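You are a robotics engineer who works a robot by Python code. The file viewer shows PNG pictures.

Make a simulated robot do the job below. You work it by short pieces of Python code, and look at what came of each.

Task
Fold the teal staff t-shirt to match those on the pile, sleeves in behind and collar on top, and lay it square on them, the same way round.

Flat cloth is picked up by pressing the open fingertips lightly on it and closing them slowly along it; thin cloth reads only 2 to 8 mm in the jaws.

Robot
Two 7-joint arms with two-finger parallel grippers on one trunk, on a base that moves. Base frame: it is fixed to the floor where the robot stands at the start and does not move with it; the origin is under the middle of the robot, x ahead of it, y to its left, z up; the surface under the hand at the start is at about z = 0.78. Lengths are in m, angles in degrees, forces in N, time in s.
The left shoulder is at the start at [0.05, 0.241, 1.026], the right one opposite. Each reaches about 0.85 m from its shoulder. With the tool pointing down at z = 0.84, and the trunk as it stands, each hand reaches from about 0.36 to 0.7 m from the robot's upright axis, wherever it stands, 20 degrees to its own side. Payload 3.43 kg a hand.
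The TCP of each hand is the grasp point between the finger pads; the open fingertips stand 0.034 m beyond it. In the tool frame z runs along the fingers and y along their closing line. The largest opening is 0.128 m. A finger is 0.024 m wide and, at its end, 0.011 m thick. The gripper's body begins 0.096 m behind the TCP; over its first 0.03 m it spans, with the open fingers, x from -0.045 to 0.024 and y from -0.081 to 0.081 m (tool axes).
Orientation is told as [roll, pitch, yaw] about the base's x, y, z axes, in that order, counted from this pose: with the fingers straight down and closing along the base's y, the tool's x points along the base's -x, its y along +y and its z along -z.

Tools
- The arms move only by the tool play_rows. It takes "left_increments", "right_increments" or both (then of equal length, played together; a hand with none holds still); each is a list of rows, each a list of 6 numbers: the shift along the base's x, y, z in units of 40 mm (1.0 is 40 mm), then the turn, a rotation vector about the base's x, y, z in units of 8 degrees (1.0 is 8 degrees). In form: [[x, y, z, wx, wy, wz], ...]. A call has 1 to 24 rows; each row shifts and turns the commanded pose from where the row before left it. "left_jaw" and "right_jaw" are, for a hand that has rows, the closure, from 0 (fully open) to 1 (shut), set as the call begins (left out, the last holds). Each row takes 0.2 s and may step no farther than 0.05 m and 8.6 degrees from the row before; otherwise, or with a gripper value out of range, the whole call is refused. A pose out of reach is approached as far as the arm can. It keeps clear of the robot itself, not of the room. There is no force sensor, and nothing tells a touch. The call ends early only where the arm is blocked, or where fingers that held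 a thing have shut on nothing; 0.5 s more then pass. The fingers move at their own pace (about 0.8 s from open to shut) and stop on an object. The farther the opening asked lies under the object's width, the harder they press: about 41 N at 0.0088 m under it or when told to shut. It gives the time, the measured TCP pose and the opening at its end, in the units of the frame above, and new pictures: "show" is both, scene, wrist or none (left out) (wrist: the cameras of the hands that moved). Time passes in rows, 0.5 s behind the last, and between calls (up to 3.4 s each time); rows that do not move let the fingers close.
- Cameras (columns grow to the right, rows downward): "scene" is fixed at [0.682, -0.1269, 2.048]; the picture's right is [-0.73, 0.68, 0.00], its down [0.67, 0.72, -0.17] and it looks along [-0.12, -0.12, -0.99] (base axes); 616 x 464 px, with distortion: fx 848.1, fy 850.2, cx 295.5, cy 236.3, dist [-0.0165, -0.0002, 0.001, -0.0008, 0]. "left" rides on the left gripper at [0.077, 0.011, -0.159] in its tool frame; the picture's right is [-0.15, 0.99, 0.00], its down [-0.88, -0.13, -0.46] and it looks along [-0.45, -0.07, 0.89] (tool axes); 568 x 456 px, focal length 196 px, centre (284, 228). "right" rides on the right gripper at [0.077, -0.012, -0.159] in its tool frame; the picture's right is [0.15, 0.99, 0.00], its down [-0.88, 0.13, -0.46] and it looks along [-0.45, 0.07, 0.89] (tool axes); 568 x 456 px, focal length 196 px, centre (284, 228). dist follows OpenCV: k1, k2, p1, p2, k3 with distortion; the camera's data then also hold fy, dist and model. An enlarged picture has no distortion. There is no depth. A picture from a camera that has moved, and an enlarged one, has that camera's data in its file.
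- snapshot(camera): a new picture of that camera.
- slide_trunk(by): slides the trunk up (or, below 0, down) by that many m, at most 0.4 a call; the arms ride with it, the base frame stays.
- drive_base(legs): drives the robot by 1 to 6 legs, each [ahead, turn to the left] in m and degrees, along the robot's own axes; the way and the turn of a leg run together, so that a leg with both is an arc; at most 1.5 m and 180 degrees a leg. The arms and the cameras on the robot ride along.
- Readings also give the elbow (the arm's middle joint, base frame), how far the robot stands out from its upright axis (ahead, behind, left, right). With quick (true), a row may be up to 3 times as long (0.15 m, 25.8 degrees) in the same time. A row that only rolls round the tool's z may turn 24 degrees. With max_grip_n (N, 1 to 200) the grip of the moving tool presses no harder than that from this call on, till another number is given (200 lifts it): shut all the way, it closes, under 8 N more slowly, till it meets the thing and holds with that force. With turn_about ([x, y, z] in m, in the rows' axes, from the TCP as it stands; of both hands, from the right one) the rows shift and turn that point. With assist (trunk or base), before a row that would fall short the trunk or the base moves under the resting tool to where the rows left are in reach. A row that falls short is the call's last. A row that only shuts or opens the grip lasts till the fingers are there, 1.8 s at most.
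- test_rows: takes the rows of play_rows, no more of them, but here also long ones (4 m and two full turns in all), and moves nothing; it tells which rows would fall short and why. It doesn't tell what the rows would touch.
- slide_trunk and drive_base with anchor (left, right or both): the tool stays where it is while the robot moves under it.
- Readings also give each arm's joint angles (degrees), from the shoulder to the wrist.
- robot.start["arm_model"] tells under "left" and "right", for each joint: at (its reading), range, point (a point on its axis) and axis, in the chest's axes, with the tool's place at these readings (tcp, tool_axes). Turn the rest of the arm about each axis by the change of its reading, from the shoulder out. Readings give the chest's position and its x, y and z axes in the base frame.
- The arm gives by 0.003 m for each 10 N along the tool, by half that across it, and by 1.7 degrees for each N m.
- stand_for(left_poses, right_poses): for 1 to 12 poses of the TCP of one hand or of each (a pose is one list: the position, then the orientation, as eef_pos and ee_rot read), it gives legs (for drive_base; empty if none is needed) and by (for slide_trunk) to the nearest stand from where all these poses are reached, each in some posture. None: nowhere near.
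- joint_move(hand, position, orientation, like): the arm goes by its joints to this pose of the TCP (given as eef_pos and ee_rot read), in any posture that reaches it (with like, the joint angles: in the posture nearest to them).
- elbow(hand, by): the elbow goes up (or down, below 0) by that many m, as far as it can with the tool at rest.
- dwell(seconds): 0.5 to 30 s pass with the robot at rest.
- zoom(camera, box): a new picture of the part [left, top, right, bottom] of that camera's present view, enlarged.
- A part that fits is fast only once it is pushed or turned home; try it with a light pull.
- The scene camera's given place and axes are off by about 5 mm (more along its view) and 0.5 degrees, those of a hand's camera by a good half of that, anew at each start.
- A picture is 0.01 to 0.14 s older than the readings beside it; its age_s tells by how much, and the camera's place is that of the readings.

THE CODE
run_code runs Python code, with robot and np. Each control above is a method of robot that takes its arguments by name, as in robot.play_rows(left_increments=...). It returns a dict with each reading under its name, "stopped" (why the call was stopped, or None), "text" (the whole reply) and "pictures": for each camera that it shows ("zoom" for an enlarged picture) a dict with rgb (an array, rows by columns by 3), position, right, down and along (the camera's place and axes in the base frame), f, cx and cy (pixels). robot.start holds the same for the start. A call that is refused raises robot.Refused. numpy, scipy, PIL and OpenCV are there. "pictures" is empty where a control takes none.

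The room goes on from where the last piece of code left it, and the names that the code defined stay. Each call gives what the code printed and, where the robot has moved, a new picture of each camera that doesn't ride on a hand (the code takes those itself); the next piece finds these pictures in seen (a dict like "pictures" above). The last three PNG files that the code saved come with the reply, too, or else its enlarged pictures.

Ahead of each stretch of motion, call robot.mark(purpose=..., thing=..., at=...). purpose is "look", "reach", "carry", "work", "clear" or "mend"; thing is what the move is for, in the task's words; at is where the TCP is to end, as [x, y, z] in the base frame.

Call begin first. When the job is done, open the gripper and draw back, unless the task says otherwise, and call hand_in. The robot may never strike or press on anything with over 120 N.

Request:
begin()

```text
The code runs in /workdir/runs/start0.
time_s: 0.0
left_eef_pos: [0.305, 0.0177, 1.0151]
left_ee_rot: [0.0, -0.1, 0.0]
left_finger_gap: 0.128
left_joint angles: [123.9, 17.1, -81.8, 104.1, -53.9, 98.2, -87.9]
left_elbow: [0.299, 0.313, 1.197]
right_eef_pos: [0.372, -0.3456, 1.0343]
right_ee_rot: [-0.1, -0.1, -0.1]
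right_finger_gap: 0.128
right_joint angles: [-11.0, 128.9, 32.1, 101.4, -49.0, 96.8, -151.0]
right_elbow: [0.105, -0.476, 1.222]
trunk travel left (down, up): [-0.197, 0.204]
robot x, y, heading: [-0.0001, -0.0002, -0.1]
stands out: [0.42, 0.28, 0.37, 0.55]
chest position: [-0.0, -0.0, 1.0258]
chest axes: [[1.0, 0.0, 0.0], [0.0, 1.0, 0.0], [0.0, 0.0, 1.0]]
at 0 s; pictures: scene
```

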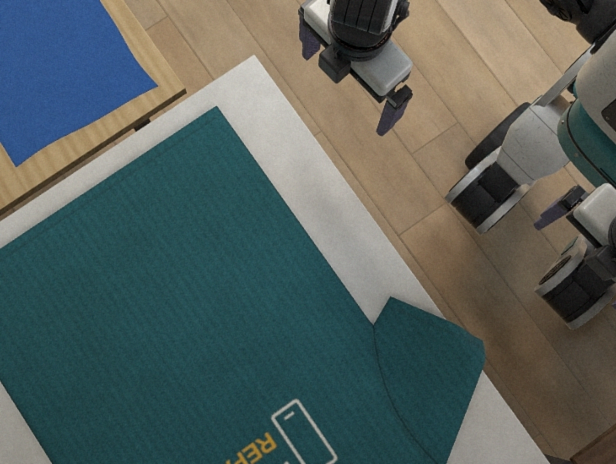

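```python
from PIL import Image
import cv2
print(robot.start.keys())
print(robot.start['text'])
for k,v in robot.start['pictures'].items():
    print(k,{a:b for a,b in v.items() if a!='rgb'})
print(robot.start['arm_model'])
P={}
for c in ['left','right']:
    r=robot.snapshot(camera=c)
    P[c]=r['pictures'][c]
    print(c,{a:b for a,b in P[c].items() if a!='rgb'})
    Image.fromarray(P[c]['rgb']).resize((1136,912),Image.LANCZOS).save(c+'.png')
```

```text
dict_keys(['stopped', 'text', 'time_s', 'left_eef_pos', 'left_ee_rot', 'left_finger_gap', 'left_joint angles', 'left_elbow', 'right_eef_pos', 'right_ee_rot', 'right_finger_gap', 'right_joint angles', 'right_elbow', 'trunk travel left (down, up)', 'robot x, y, heading', 'stands out', 'chest position', 'chest axes', 'pictures', 'arm_model'])
time_s: 0.0
left_eef_pos: [0.305, 0.0177, 1.0151]
left_ee_rot: [0.0, -0.1, 0.0]
left_finger_gap: 0.128
left_joint angles: [123.9, 17.1, -81.8, 104.1, -53.9, 98.2, -87.9]
left_elbow: [0.299, 0.313, 1.197]
right_eef_pos: [0.372, -0.3456, 1.0343]
right_ee_rot: [-0.1, -0.1, -0.1]
right_finger_gap: 0.128
right_joint angles: [-11.0, 128.9, 32.1, 101.4, -49.0, 96.8, -151.0]
right_elbow: [0.105, -0.476, 1.222]
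trunk travel left (down, up): [-0.197, 0.204]
robot x, y, heading: [-0.0001, -0.0002, -0.1]
stands out: [0.42, 0.28, 0.37, 0.55]
chest position: [-0.0, -0.0, 1.0258]
chest axes: [[1.0, 0.0, 0.0], [0.0, 1.0, 0.0], [0.0, 0.0, 1.0]]
scene {'position': array([ 0.682 , -0.1269,  2.048 ]), 'right': array([-0.73  ,  0.6835,  0.    ]), 'down': array([ 0.6737,  0.7194, -0.169 ]), 'along': array([-0.1155, -0.1234, -0.9856]), 'f': 848.1, 'cx': 295.5, 'cy': 236.3, 'fy': 850.2, 'dist': array([-0.0165, -0.0002,  0.001 , -0.0008,  0.    ]), 'model': 'radial', 'age_s': 0.02}
right {'position': array([ 0.2942, -0.357 ,  1.1939]), 'right': array([-1.460e-01,  9.893e-01, -3.000e-04]), 'down': array([0.8808, 0.1302, 0.4553]), 'along': array([ 0.4504,  0.0662, -0.8903]), 'f': 195.8, 'cx': 284.0, 'cy': 228.0, 'age_s': 0.025}
left {'position': array([0.2275, 0.0282, 1.1728]), 'right': array([0.1455, 0.9894, 0.0018]), 'down': array([ 0.8803, -0.1303,  0.4561]), 'along': array([ 0.4515, -0.0647, -0.89  ]), 'f': 195.8, 'cx': 284.0, 'cy': 228.0, 'age_s': 0.035}
{'left': {'at': [123.93, 17.09, -81.82, 104.11, -53.85, 98.18, -87.89], 'range': [[-66.0, 170.0], [-23.0, 147.0], [-147.0, 147.0], [2.0, 144.0], [-164.0, 164.0], [-115.0, 115.0], [-172.0, 172.0]], 'point': [[0.05, 0.1768, 0.0], [0.05, 0.2412, 0.0], [0.1238, 0.2685, 0.0496], [0.2991, 0.3133, 0.171], [0.3118, 0.2195, 0.1963], [0.3044, 0.0177, 0.2253], [0.3045, 0.0177, 0.1703]], 'axis': [[0.0, -1.0, 0.0], [-0.5582, 0.0, 0.8297], [-0.7931, -0.2939, -0.5335], [0.5872, -0.1359, -0.7979], [0.0362, 0.9892, -0.1419], [0.9993, -0.0363, 0.0024], [-0.0024, -0.0003, 1.0]], 'slides': [False, False, False, False, False, False, False], 'tcp': [0.305, 0.0177, -0.0107], 'tool_axes': [[-1.0, -0.0006, -0.0024], [-0.0006, 1.0, 0.0003], [0.0024, 0.0003, -1.0]]},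 'right': {'at': [-10.95, 128.89, 32.12, 101.44, -49.02, 96.77, -150.95], 'range': [[-66.0, 170.0], [-23.0, 147.0], [-147.0, 147.0], [2.0, 144.0], [-164.0, 164.0], [-115.0, 115.0], [-172.0, 172.0]], 'point': [[0.05, -0.1767, 0.0], [0.05, -0.2411, 0.0], [0.0611, -0.3135, 0.0573], [0.1052, -0.4758, 0.196], [0.1945, -0.4435, 0.2204], [0.3716, -0.3452, 0.2445], [0.3717, -0.3453, 0.1895]], 'axis': [[0.0, -1.0, 0.0], [-0.9818, 0.0, 0.19], [0.1193, -0.7783, 0.6164], [-0.3968, 0.5317, 0.7482], [0.8684, 0.4816, 0.1182], [-0.4848, 0.8746, -0.0023], [0.0014, -0.0018, -1.0]], 'slides': [False, False, False, False, False, False, False], 'tcp': [0.372, -0.3456, 0.0085], 'tool_axes': [[-1.0, 0.0009, -0.0014], [0.0009, 1.0, -0.0018], [0.0014, -0.0018, -1.0]]}}
left {'position': array([0.2275, 0.0282, 1.1728]), 'right': array([0.1455, 0.9894, 0.0018]), 'down': array([ 0.8803, -0.1303,  0.4561]), 'along': array([ 0.4515, -0.0647, -0.89  ]), 'f': 195.8, 'cx': 284.0, 'cy': 228.0, 'age_s': 0.035}
right {'position': array([ 0.2942, -0.357 ,  1.1939]), 'right': array([-1.460e-01,  9.893e-01, -3.000e-04]), 'down': array([0.8808, 0.1302, 0.4553]), 'along': array([ 0.4504,  0.0662, -0.8903]), 'f': 195.8, 'cx': 284.0, 'cy': 228.0, 'age_s': 0.025}
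at 0 s; pictures: left.png, right.png
```

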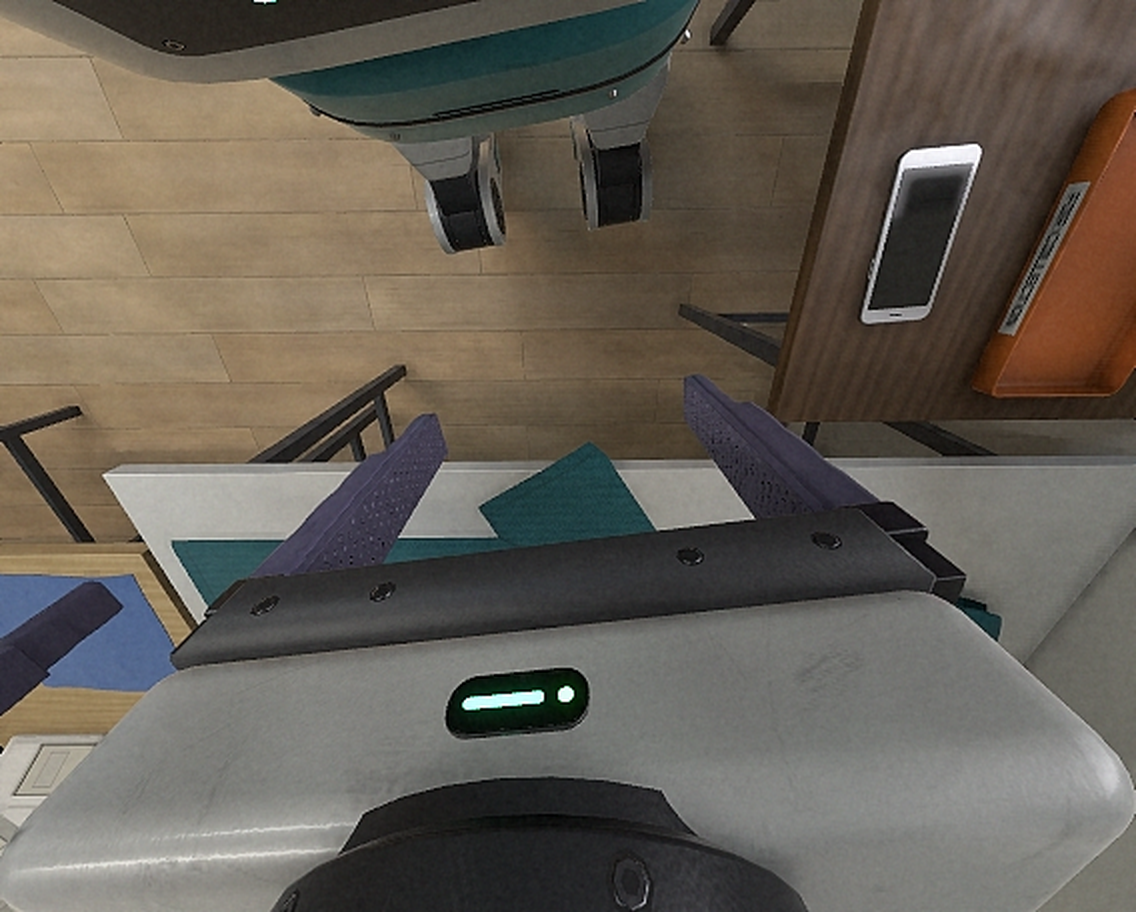

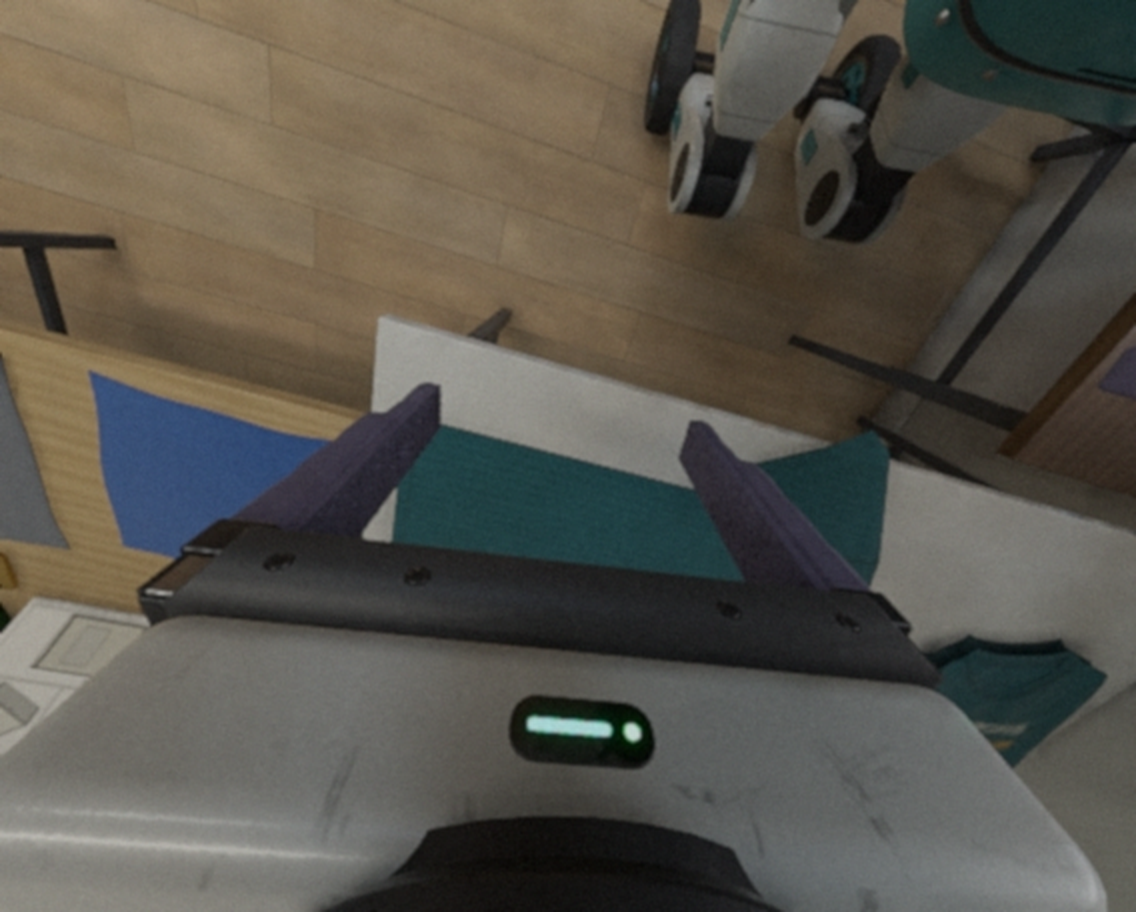

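```python
from scipy.spatial.transform import Rotation as Rot
def proj(c,X):
    X=np.asarray(X,float); d=X-c['position']
    x=d@c['right']; y=d@c['down']; z=d@c['along']
    z=np.where(z>1e-3,z,np.nan)
    a=x/z;b=y/z
    if 'dist' in c and c['dist'] is not None:
        k1,k2,p1,p2,k3=c['dist']; r2=a*a+b*b; k=1+k1*r2+k2*r2*r2+k3*r2**3
        a,b=a*k+2*p1*a*b+p2*(r2+2*a*a), b*k+p1*(r2+2*b*b)+2*p2*a*b
    return np.stack([c['cx']+c['f']*a,c['cy']+c.get('fy',c['f'])*b],-1)
def ray(c,u,v):
    fy=c.get('fy',c['f'])
    if 'dist' in c and c['dist'] is not None:
        K=np.array([[c['f'],0,c['cx']],[0,fy,c['cy']],[0,0,1.]])
        a,b=cv2.undistortPoints(np.array([[[u,v]]],float),K,np.array(c['dist']))[0,0]
    else: a=(u-c['cx'])/c['f'];b=(v-c['cy'])/fy
    d=a*c['right']+b*c['down']+c['along']; return d/np.linalg.norm(d)
def bp(c,u,v,z=0.78):
    d=ray(c,u,v); return c['position']+d*(z-c['position'][2])/d[2]
def tri(obs):
    A=np.zeros((3,3));b=np.zeros(3)
    for c,u,v in obs:
        d=ray(c,u,v);M=np.eye(3)-np.outer(d,d);A+=M;b+=M@c['position']
    X=np.linalg.solve(A,b)
    return X,[np.round(proj(c,X)-[u,v],1) for c,u,v in obs]
def top(c,z=0.78,xr=(0.25,1.25),yr=(-0.7,0.9),s=800,grid=0.1,gain=1.0):
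    # picture: up = +x, left = +y
    xs=xr[1]-np.arange(int((xr[1]-xr[0])*s))/s; ys=yr[1]-np.arange(int((yr[1]-yr[0])*s))/s
    Y,X=np.meshgrid(ys,xs); uv=proj(c,np.stack([X,Y,np.full_like(X,z)],-1))
    uv=np.nan_to_num(uv,nan=-10).astype(np.float32)
    im=cv2.remap(np.ascontiguousarray(c['rgb']),uv[...,0],uv[...,1],cv2.INTER_CUBIC)
    im=np.clip(im.astype(float)*gain,0,255).astype(np.uint8)
    if grid:
        ov=im.copy()
        for x in np.arange(np.ceil(xr[0]/grid)*grid,xr[1],grid):
            r=int(round((xr[1]-x)*s)); cv2.line(ov,(0,r),(im.shape[1],r),(255,255,0),1)
        for y in np.arange(np.ceil(yr[0]/grid)*grid,yr[1],grid):
            r=int(round((yr[1]-y)*s)); cv2.line(ov,(r,0),(r,im.shape[0]),(255,255,0),1)
        im=cv2.addWeighted(im,0.72,ov,0.28,0)
        for x in np.arange(np.ceil(xr[0]/grid)*grid,xr[1],grid):
            r=int(round((xr[1]-x)*s)); cv2.putText(im,'%.2f'%x,(2,r-2),0,0.45,(255,80,80),1)
        for y in np.arange(np.ceil(yr[0]/grid)*grid,yr[1],grid):
            r=int(round((yr[1]-y)*s)); cv2.putText(im,'%.2f'%y,(r+2,12),0,0.45,(255,80,80),1)
    return im
def save(im,n): Image.fromarray(im).save(n)
S0=robot.start['pictures']['scene']
save(top(S0),'a.png');save(top(P['left']),'b.png');save(top(P['right']),'c.png')
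print('table corner',tri([(S0,254,55.5),(P['left'],52,237),(P['right'],190,159)]))
print('hem corner',tri([(S0,217,106),(P['left'],86.5,270.5)]))
print('sleeve corner',tri([(S0,391,297),(P['left'],239.5,254.5)]))
print('sleeve corner2',tri([(S0,485,344),(P['left'],296,221),(P['right'],436,215.5)]))
```

```text
table corner (array([ 0.37855331, -0.54381343,  0.76921231]), [array([ 1.6, -0.9]), array([2.3, 0.9]), array([-1.5, -0.5])])
hem corner (array([ 0.47955924, -0.52309165,  0.77113085]), [array([ 0.1, -0.9]), array([0.7, 0.2])])
sleeve corner (array([ 0.48986893, -0.12106067,  0.76870234]), [array([-0.1, -0.4]), array([0.3, 0. ])])
sleeve corner2 (array([0.42870288, 0.03009534, 0.75615635]), [array([ 3.4, -1.3]), array([0.9, 1.4]), array([-2.5, -0. ])])
at 0 s; pictures: a.png, b.png, c.png
```

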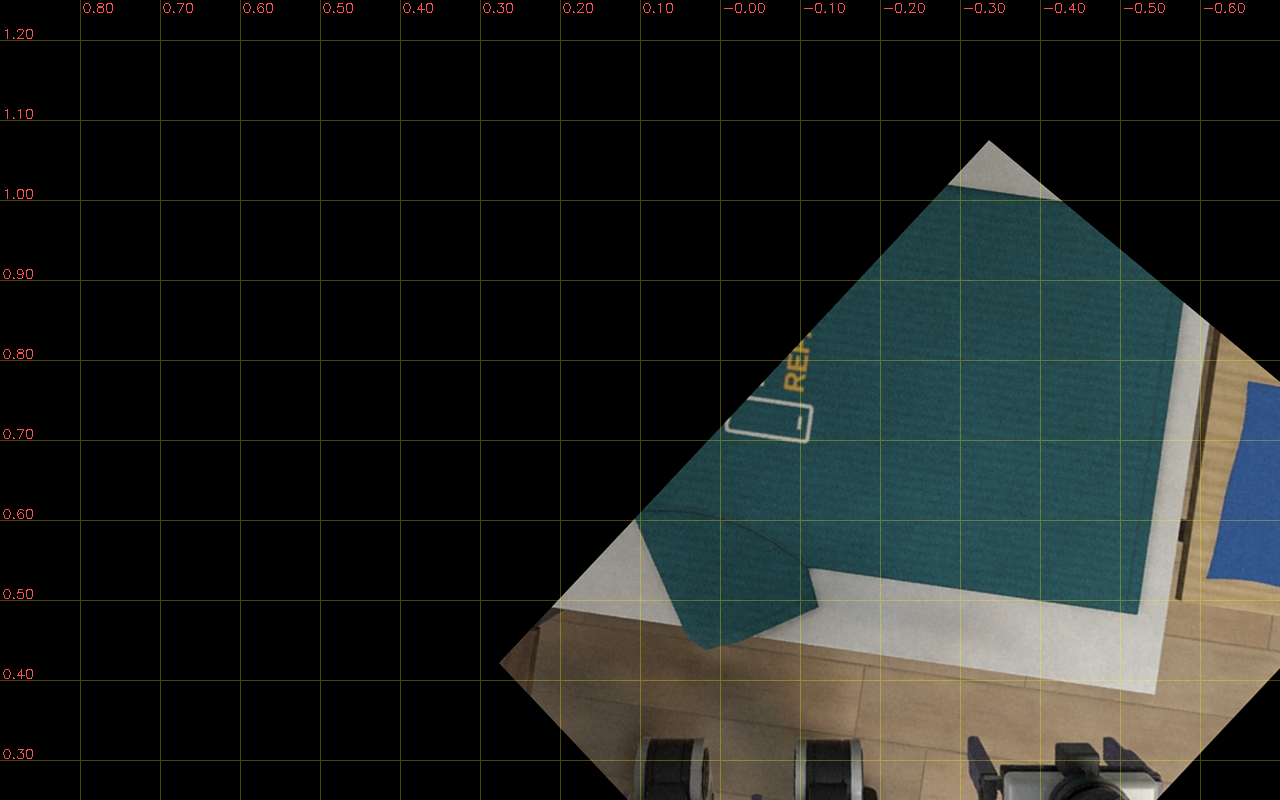

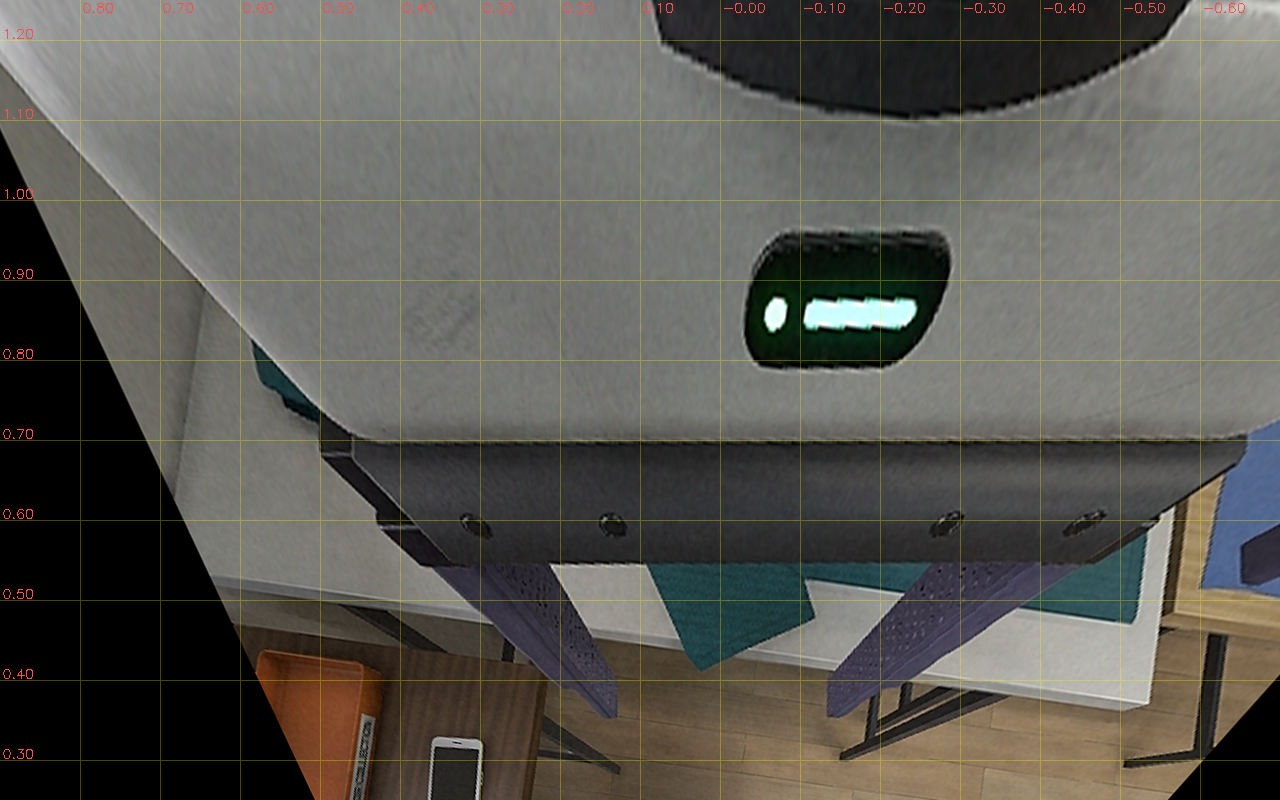

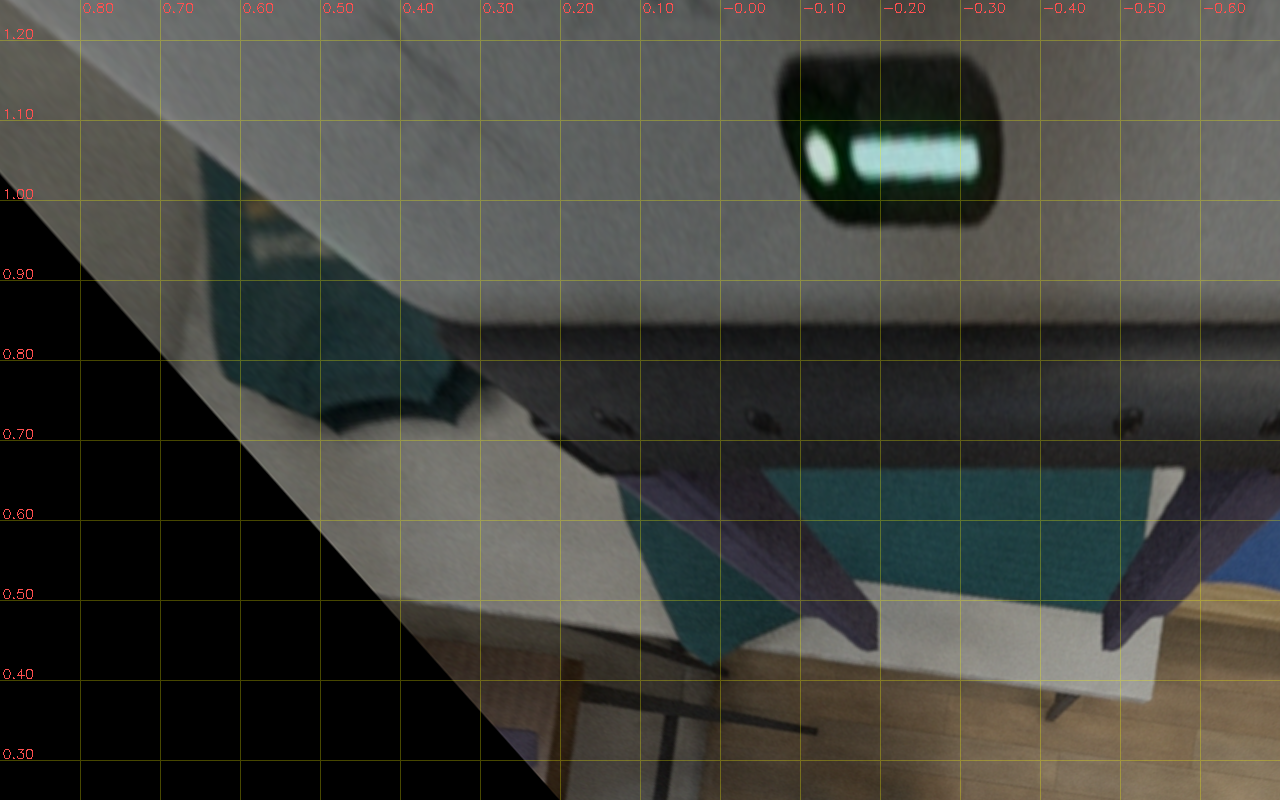

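```python
z=robot.zoom(camera='right',box=[440,290,568,400]); save(z['pictures']['zoom']['rgb'],'a.png')
z=robot.zoom(camera='scene',box=[190,280,500,464]); save(z['pictures']['zoom']['rgb'],'b.png')
z=robot.zoom(camera='scene',box=[0,0,616,464]); save(z['pictures']['zoom']['rgb'],'c.png'); print(z['pictures']['zoom']['rgb'].shape, z['text'])
```

```text
(462, 616, 3) 0.99 times; it has an f, cx and cy of its own
at 0 s; pictures: a.png, b.png, c.png
```

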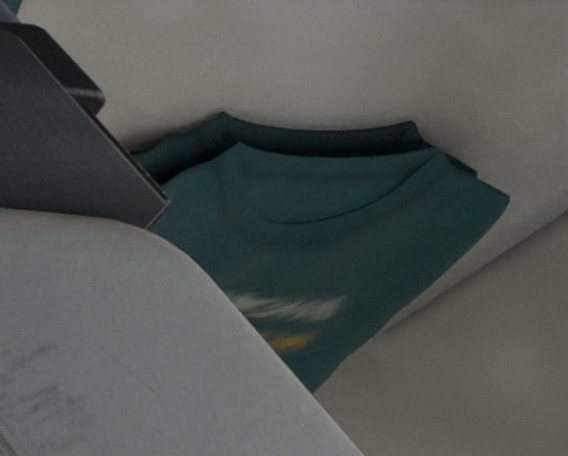

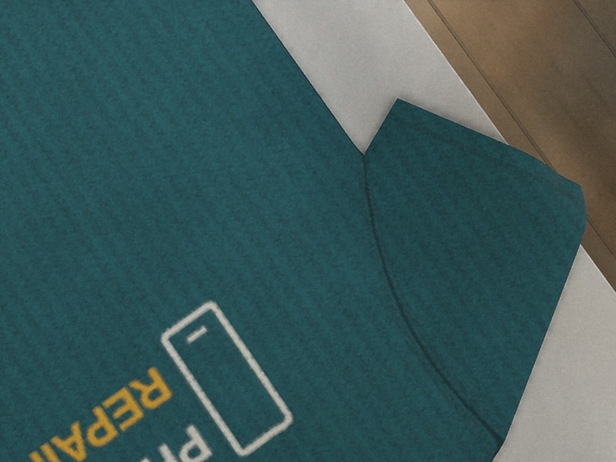

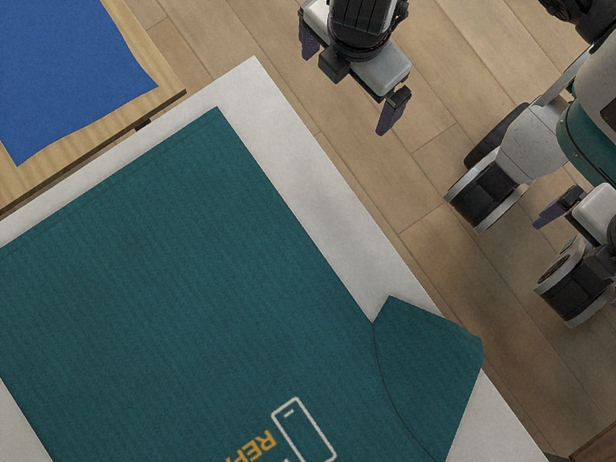

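```python
R0=np.diag([-1.,1,-1])
def Rof(rpy): return Rot.from_euler('xyz',rpy,degrees=True)
def toolR(rpy): return Rof(rpy).as_matrix()@R0
last=robot.start
CMD={h:(np.array(last[h+'_eef_pos']),Rof(last[h+'_ee_rot'])) for h in ['left','right']}
def sync(r=None):
    r=r or last
    for h in ['left','right']: CMD[h]=(np.array(r[h+'_eef_pos']),Rof(r[h+'_ee_rot']))
def asR(r): return r if isinstance(r,Rot) else Rof(r)
def nrows(h,p,r,step=0.04,ang=7.5):
    p0,r0=CMD[h]; return max(1,int(np.ceil(max(np.linalg.norm(np.array(p)-p0)/step,np.degrees((asR(r)*r0.inv()).magnitude())/ang))))
def line(p0,r0,p1,r1,n,ease=False):
    p0=np.array(p0,float);p1=np.array(p1,float);r0=asR(r0);r1=asR(r1)
    rv=(r1*r0.inv()).as_rotvec(); out=[]
    for i in range(1,n+1):
        t=i/n
        if ease: t=0.5*t+0.5*(0.5-0.5*np.cos(np.pi*t))
        out.append((p0+(p1-p0)*t,Rot.from_rotvec(rv*t)*r0))
    return out
def rows(h,poses):
    p,r=CMD[h]; out=[]
    for q,s in poses:
        s=asR(s); q=np.array(q,float)
        out.append([round(float(v),5) for v in list((q-p)/0.04)+list(np.degrees((s*r.inv()).as_rotvec())/8)]); p,r=q,s
    return out
def rep(r):
    print('t',r['time_s'],'stopped',r['stopped'],'base',r['robot x, y, heading'],'chest',r['chest position'])
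    for h in ['left','right']: print(' ',h,r[h+'_eef_pos'],r[h+'_ee_rot'],'gap',r[h+'_finger_gap'],'elb',r[h+'_elbow'],'q',r[h+'_joint angles'])
def play(L=None,R=None,lj=None,rj=None,quiet=False,**kw):
    global last
    a={}
    if L: a['left_increments']=rows('left',L)
    if R: a['right_increments']=rows('right',R)
    if lj is not None: a['left_jaw']=lj
    if rj is not None: a['right_jaw']=rj
    r=robot.play_rows(**a,**kw); last=r
    if L: CMD['left']=(np.array(L[-1][0],float),asR(L[-1][1]))
    if R: CMD['right']=(np.array(R[-1][0],float),asR(R[-1][1]))
    if r['stopped']: print(r['text']); sync(r)
    elif not quiet: rep(r)
    return r
def test(L=None,R=None):
    a={}
    if L: a['left_increments']=rows('left',L)
    if R: a['right_increments']=rows('right',R)
    r=robot.test_rows(**a); print(r['text']); return r
def to(h,p,r,n=None,ease=True):
    n=n or nrows(h,p,r,0.036,6.3)
    return line(*CMD[h],p,r,n,ease)
def snap(c): return robot.snapshot(camera=c)['pictures'][c]
L=to('left',[0.56,0.16,1.16],[0,-35,0]); test(L)
```

```text
every row is in reach
at 0 s; pictures: scene
```

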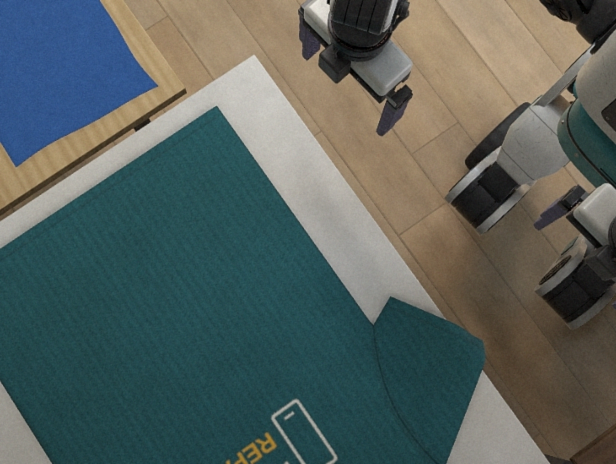

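```python
L=to('left',[0.64,0.17,1.19],[0,-28,0]); t=test(L)
if 'every row' in t['text']:
    robot.mark(purpose='look',thing='pile and teal staff t-shirt',at=[0.64,0.17,1.19])
    play(L)
    L1=snap('left'); save(cv2.resize(L1['rgb'],None,fx=2,fy=2,interpolation=cv2.INTER_CUBIC),'a.png')
    save(top(L1,z=0.772,xr=(0.35,1.35),gain=1.2),'b.png')
```

```text
every row is in reach
t 3.1 stopped None base [-0.0001, -0.0002, -0.1] chest [-0.0, 0.0001, 1.0259]
  left [0.6394, 0.1696, 1.1891] [0.1, -28.0, -0.1] gap 0.128 elb [0.294, 0.225, 1.218] q [128.5, 0.7, -95.5, 15.2, -82.1, 98.7, -165.5]
  right [0.372, -0.3456, 1.0343] [-0.1, -0.1, -0.1] gap 0.128 elb [0.105, -0.476, 1.222] q [-11.0, 128.9, 32.1, 101.5, -49.0, 96.8, -150.9]
at 3 s; pictures: scene, a.png, b.png
```

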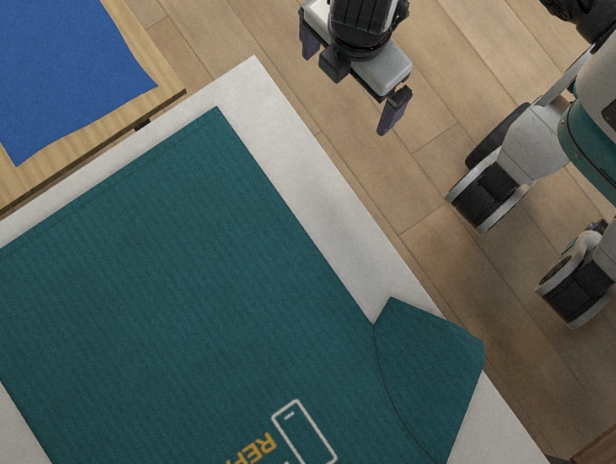

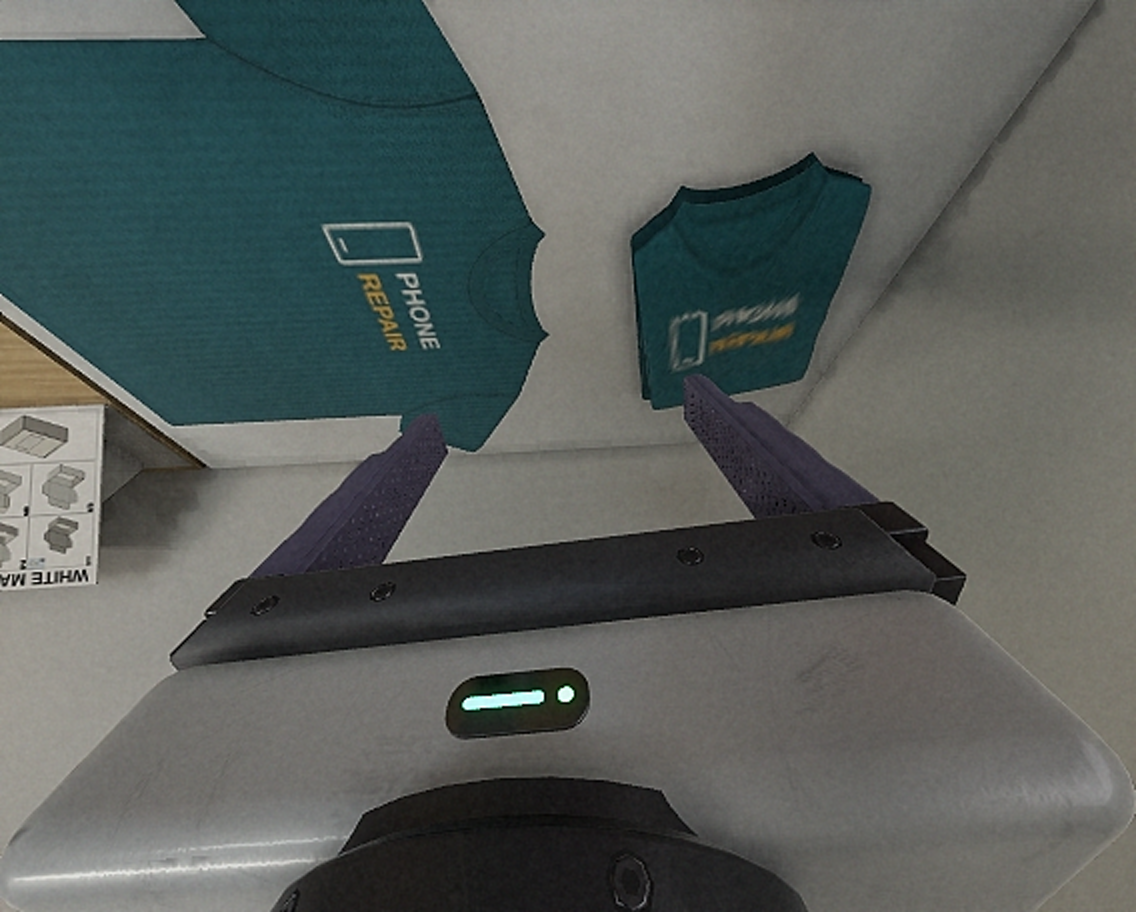

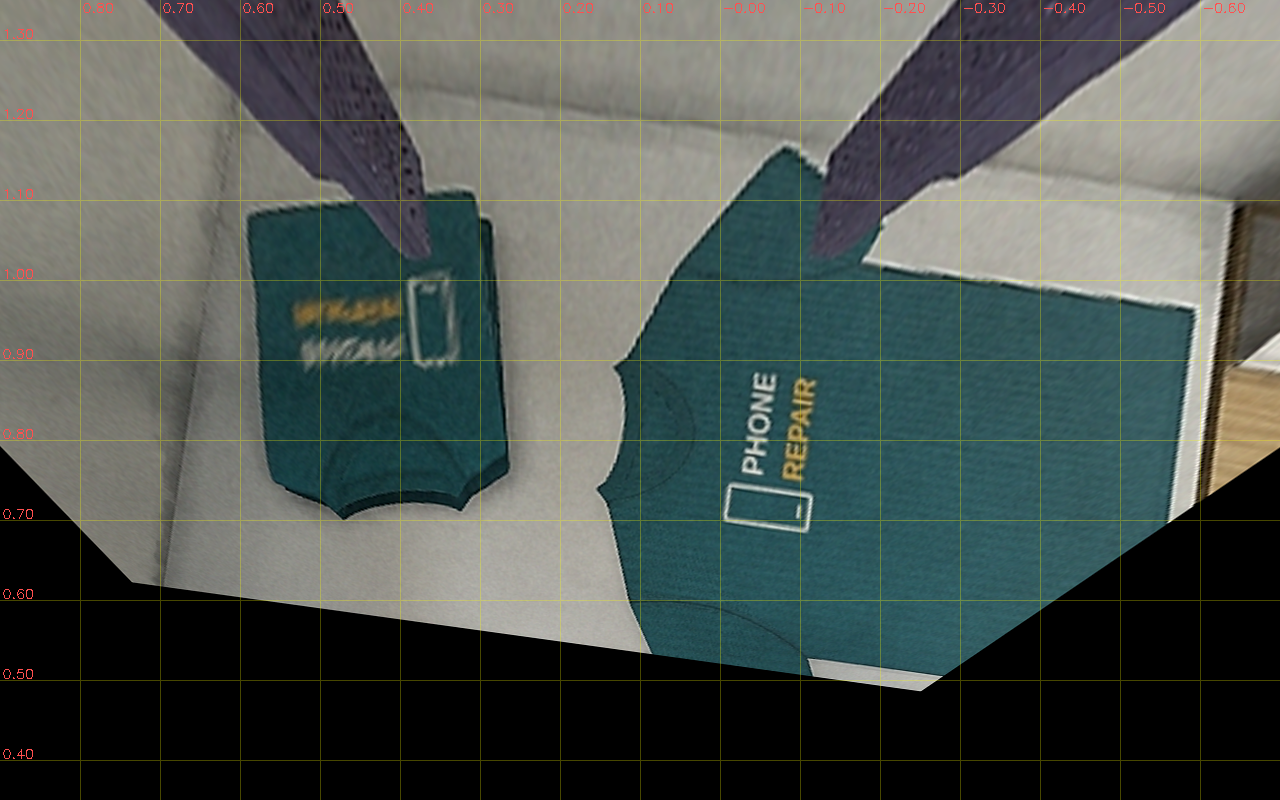

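```python
def zoom(c,box): return robot.zoom(camera=c,box=box)['pictures']['zoom']
Zp=zoom('left',[290,65,465,215]); save(cv2.resize(Zp['rgb'],None,fx=2,fy=2,interpolation=cv2.INTER_CUBIC),'a.png')
Zc=zoom('left',[150,60,320,235]); save(cv2.resize(Zc['rgb'],None,fx=2,fy=2,interpolation=cv2.INTER_CUBIC),'b.png')
Zr=zoom('right',[440,290,568,400]); save(cv2.resize(Zr['rgb'],None,fx=2,fy=2,interpolation=cv2.INTER_CUBIC),'c.png')
print({a:b for a,b in Zp.items() if a!='rgb'},Zp['rgb'].shape)
```

```text
{'position': array([0.4966, 0.1802, 1.2922]), 'right': array([0.13  , 0.989 , 0.0707]), 'down': array([ 0.5642, -0.1324,  0.8149]), 'along': array([ 0.8153, -0.0661, -0.5752]), 'f': 595.2, 'cx': -0.2, 'cy': 495.5, 'age_s': 0.024} (456, 568, 3)
at 3 s; pictures: a.png, b.png, c.png
```

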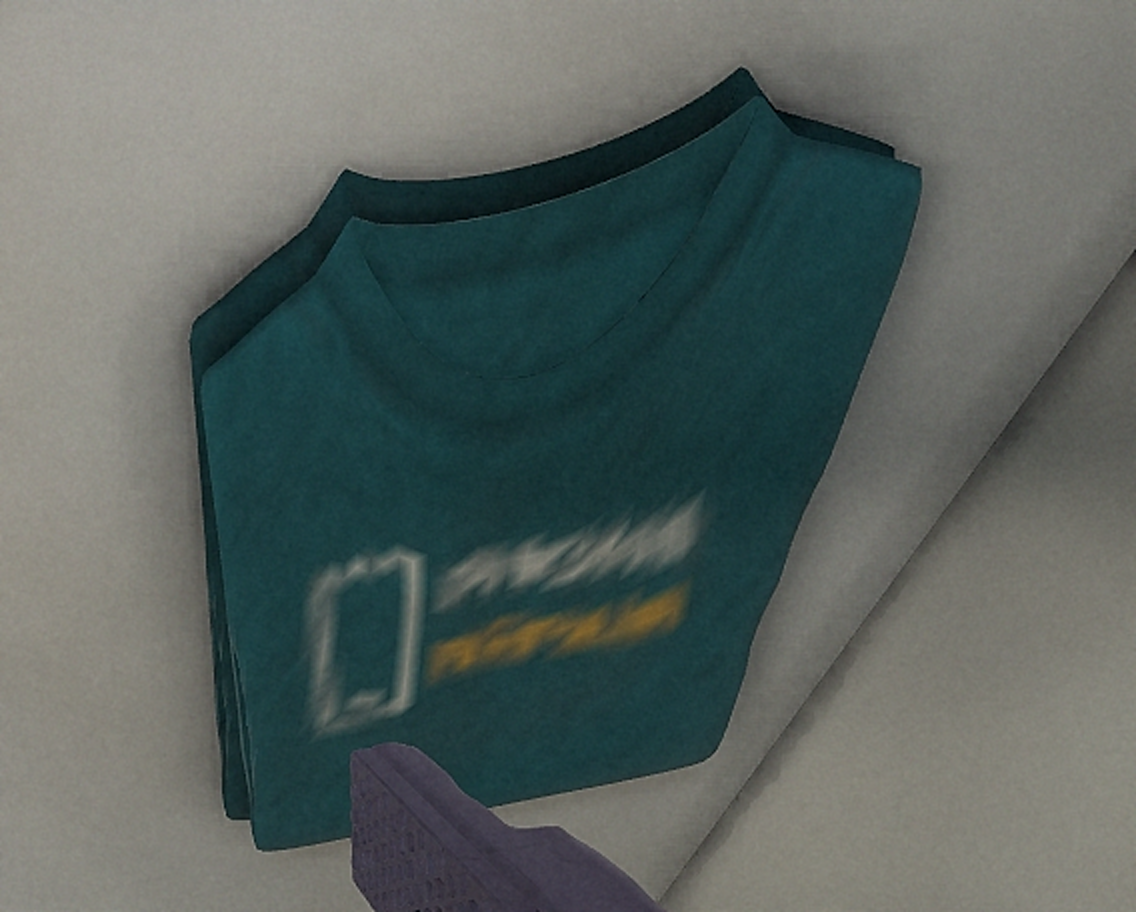

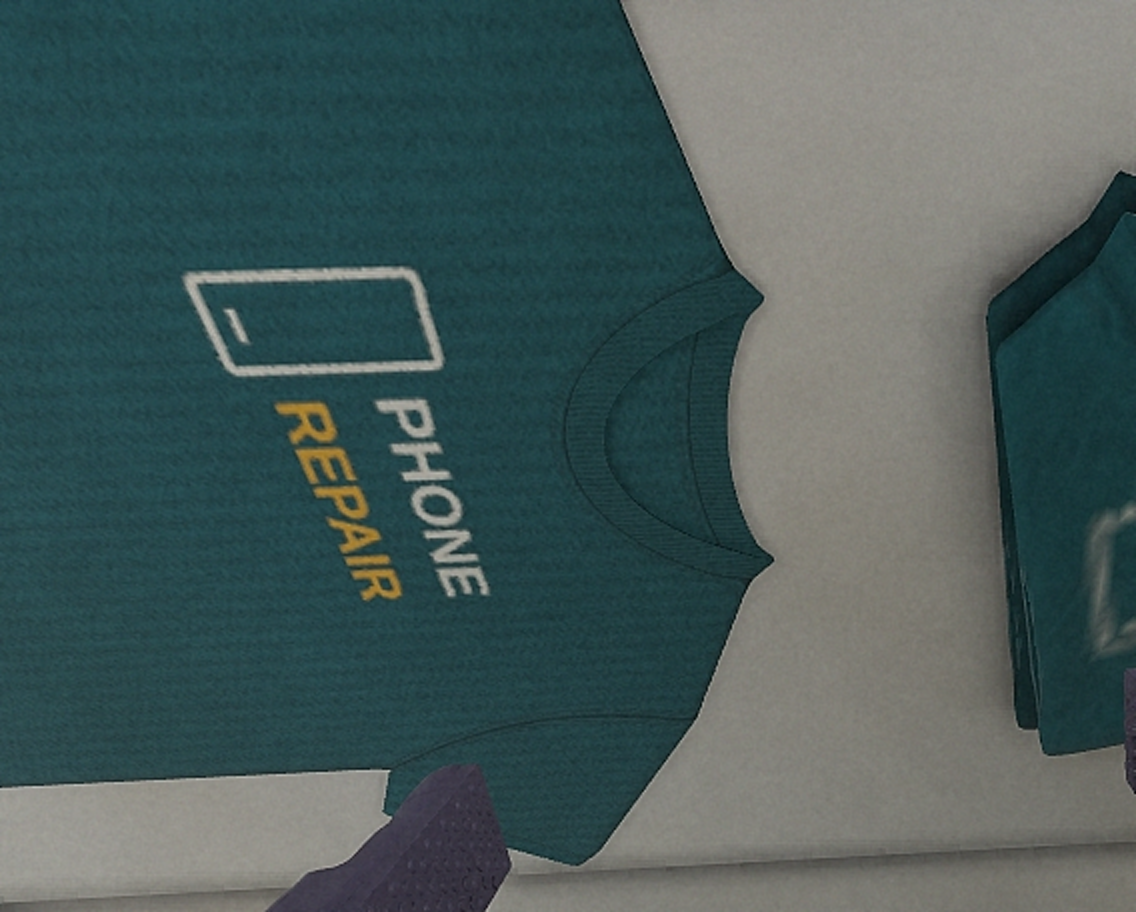

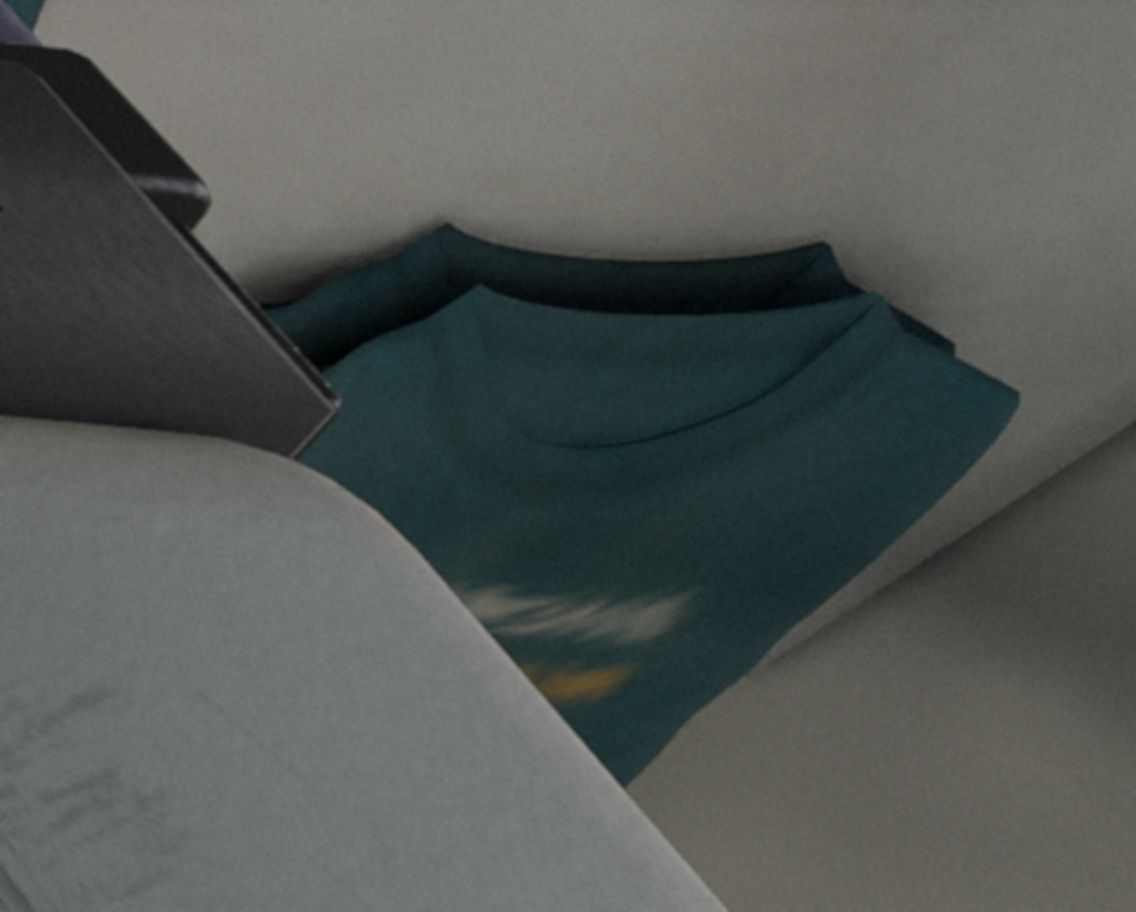

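```python
np.set_printoptions(precision=4,suppress=True)
def h2(u,v): return ((u+0.5)/2-0.5,(v+0.5)/2-0.5)
pairs={'top collarR':((354,216),(480,284)),'top collarL':((757,96),(876,293)),'top shoulderL':((921,168),(1019,394)),
'low collarR':((346,169),(448,223)),'low collarL':((743,67),(826,241)),'low shoulderL':((894,149),(954,347))}
for k,(a,b) in pairs.items(): print(k,tri([(Zp,*h2(*a)),(Zr,*h2(*b))]))
for zz in [0.80,0.81]:
  for k,a in {'shR':(203,376),'shL':(921,168),'botR':(257,851),'botL':(716,759),'cR':(354,216),'cL':(757,96)}.items(): print(zz,k,bp(Zp,*h2(*a),zz))
print('shirt')
for k,a in {'collar near':(764,298),'collar far':(773,559),'neck near':(733,267),'neck far':(750,582),'sh far':(696,717),'sleeve far top':(582,865),'armpit far':(390,769),'sleeve far bot':(384,812),'phoneTL':(187,272),'phoneTR':(413,269),'front neck':(605,430),'back neck':(728,420)}.items(): print(k,bp(Zc,*h2(*a),0.772))
for k,a in {'hem far':(174,425),'armpit near':(205,38),'sh near':(481,97)}.items(): print(k,bp(L1,*h2(*a),0.772))
print('armpit',tri([(S0,373.5,325),(L1,*h2(205,38))]))
print('phone corner',tri([(S0,271,417),(Zc,*h2(233,375))]))
print('phone corner2',tri([(S0,298.5,399),(Zc,*h2(185,272))]))
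for k,a in {'hem near':(217,106),'armpit':(373.5,325),'slv':(391,297),'far edge1':(0,378),'far edge2':(51,463),'hem':(0,247),'tc':(254,55.5),'te':(547,463)}.items(): print(k,bp(S0,*a,0.772))
for k,a in {'tab far R':(207,467),'tab far L':(779,440),'tab L near':(1095,0)}.items(): print(k,bp(L1,*h2(*a),0.77))
```

```text
top collarR (array([0.7166, 0.3204, 0.806 ]), [array([-1.2,  3.1]), array([ 2. , -2.1])])
top collarL (array([0.6988, 0.4603, 0.8079]), [array([-1.5,  2.8]), array([ 2.1, -1.5])])
top shoulderL (array([0.7268, 0.5233, 0.8211]), [array([-1.9,  2.9]), array([ 2.4, -1.5])])
low collarR (array([0.7079, 0.3208, 0.7873]), [array([-1.2,  3.2]), array([ 2.1, -2.1])])
low collarL (array([0.6964, 0.4629, 0.7882]), [array([-1.3,  2.4]), array([ 1.9, -1.2])])
low shoulderL (array([0.7276, 0.5233, 0.8021]), [array([-1.9,  3.1]), array([ 2.5, -1.7])])
0.8 shR [0.7694 0.2657 0.8   ]
0.8 shL [0.7352 0.5391 0.8   ]
0.8 botR [1.0793 0.3024 0.8   ]
0.8 botL [1.0539 0.5747 0.8   ]
0.8 cR [0.7172 0.3227 0.8   ]
0.8 cL [0.7005 0.4654 0.8   ]
0.81 shR [0.7639 0.2639 0.81  ]
0.81 shL [0.7303 0.5318 0.81  ]
0.81 botR [1.0675 0.3    0.81  ]
0.81 botL [1.0425 0.5667 0.81  ]
0.81 cR [0.7128 0.3198 0.81  ]
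0.81 cL [0.6963 0.4596 0.81  ]
shirt
collar near [0.7405 0.1556 0.772 ]
collar far [0.8927 0.1337 0.772 ]
neck near [0.724  0.1436 0.772 ]
neck far [0.9071 0.1167 0.772 ]
sh far [1.0167 0.0563 0.772 ]
sleeve far top [ 1.1705 -0.0788  0.772 ]
armpit far [ 1.0243 -0.1758  0.772 ]
sleeve far bot [ 1.0698 -0.2032  0.772 ]
phoneTL [ 0.6855 -0.1055  0.772 ]
phoneTR [ 0.7008 -0.0041  0.772 ]
front neck [0.7938 0.0591 0.772 ]
back neck [0.7995 0.1253 0.772 ]
hem far [ 0.9634 -0.5883  0.772 ]
armpit near [ 0.5281 -0.1098  0.772 ]
sh near [0.6008 0.1159 0.772 ]
armpit (array([ 0.5335, -0.1099,  0.7684]), [array([ 1.7, -3.2]), array([3.5, 3.9])])
phone corner (array([ 0.7405, -0.1166,  0.7631]), [array([ 0.4, -2.4]), array([3.4, 2.4])])
phone corner2 (array([ 0.6919, -0.1082,  0.7645]), [array([ 0.7, -3. ]), array([4.8, 3.8])])
hem near [ 0.4809 -0.5219  0.772 ]
armpit [ 0.5391 -0.1084  0.772 ]
slv [ 0.4906 -0.1205  0.772 ]
far edge1 [ 0.9986 -0.4313  0.772 ]
far edge2 [ 1.0225 -0.2862  0.772 ]
hem [ 0.8726 -0.5827  0.772 ]
tc [ 0.382  -0.5435  0.772 ]
te [0.493  0.2099 0.772 ]
tab far R [ 1.0963 -0.6493  0.77  ]
tab far L [1.2837 0.6106 0.77  ]
tab L near [0.618 0.698 0.77 ]
at 3 s; pictures: none, as the robot has not moved
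```

```python
PL,PR=P['left'],P['right']
print('side table corner',tri([(PL,*h2(770,420)),(PR,*h2(1005,455))]))
print('white foot R',tri([(PL,*h2(403,368)),(PR,*h2(508,312))]))
print('white foot L',tri([(PL,*h2(682,309)),(PR,*h2(791,341))]))
print('knee R',tri([(PL,*h2(470,245)),(PR,*h2(705,212)),(S0,466,215)]))
print('knee L',tri([(PL,*h2(615,222)),(PR,*h2(845,238)),(S0,556,310)]))
for zz in [0.7,0.75,0.8]:
    print(zz,bp(PL,*h2(770,420),zz),bp(PL,*h2(868,0),zz),bp(PR,*h2(1005,455),zz),bp(PR,*h2(1136,295),zz))
z=zoom('scene',[420,0,616,340]); save(cv2.resize(z['rgb'],None,fx=2,fy=2,interpolation=cv2.INTER_CUBIC),'a.png')
z=zoom('right',[300,0,568,250]); save(cv2.resize(z['rgb'],None,fx=2,fy=2,interpolation=cv2.INTER_CUBIC),'b.png')
print(last['text'])
for poses in [([[1.04,0.55,0.85,0,-50,7]],[[1.07,0.32,0.85,0,-50,7]]),([[0.93,0.1,0.805,0,0,0]],[[0.86,-0.55,0.805,0,0,0]])]:
    print(robot.stand_for(left_poses=poses[0],right_poses=poses[1])['text'])
```

```text
side table corner (array([0.439 , 0.2442, 0.7336]), [array([0.2, 0.7]), array([-0. , -0.7])])
white foot R (array([ 0.4586, -0.5107, -0.0092]), [array([0.3, 0.6]), array([-0.1, -0.7])])
white foot L (array([ 0.4133,  0.3294, -0.0014]), [array([0.2, 1.2]), array([ 0.2, -1.1])])
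knee R (array([ 0.1943, -0.1346,  0.3825]), [array([2.4, 2.5]), array([-1.8,  1. ]), array([ 4.4, -5. ])])
knee L (array([0.1979, 0.1225, 0.3863]), [array([1.9, 3. ]), array([-3. ,  1.3]), array([ 6. , -5.2])])
0.7 [0.453  0.2599 0.7   ] [0.0732 0.3091 0.7   ] [0.4515 0.2897 0.7   ] [0.2372 0.3053 0.7   ]
0.75 [0.4292 0.2354 0.75  ] [0.0896 0.2794 0.75  ] [0.4356 0.2242 0.75  ] [0.243  0.2382 0.75  ]
0.8 [0.4053 0.2109 0.8   ] [0.1059 0.2497 0.8   ] [0.4197 0.1588 0.8   ] [0.2488 0.1712 0.8   ]
time_s: 3.1
left_eef_pos: [0.6394, 0.1696, 1.1891]
left_ee_rot: [0.1, -28.0, -0.1]
left_finger_gap: 0.128
left_joint angles: [128.5, 0.7, -95.5, 15.2, -82.1, 98.7, -165.5]
left_elbow: [0.294, 0.225, 1.218]
right_eef_pos: [0.372, -0.3456, 1.0343]
right_ee_rot: [-0.1, -0.1, -0.1]
right_finger_gap: 0.128
right_joint angles: [-11.0, 128.9, 32.1, 101.5, -49.0, 96.8, -150.9]
right_elbow: [0.105, -0.476, 1.222]
left joints allow a turn about the tool's z of: [0.0, -340.0]
trunk travel left (down, up): [-0.197, 0.204]
robot x, y, heading: [-0.0001, -0.0002, -0.1]
stands out: [0.67, 0.28, 0.29, 0.55]
chest position: [-0.0, 0.0001, 1.0259]
chest axes: [[1.0, 0.0, 0.0], [0.0, 1.0, -0.0001], [0.0, 0.0001, 1.0]]
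legs: None
by: None
legs: None
by: None
at 3 s; pictures: scene, a.png, b.png
```

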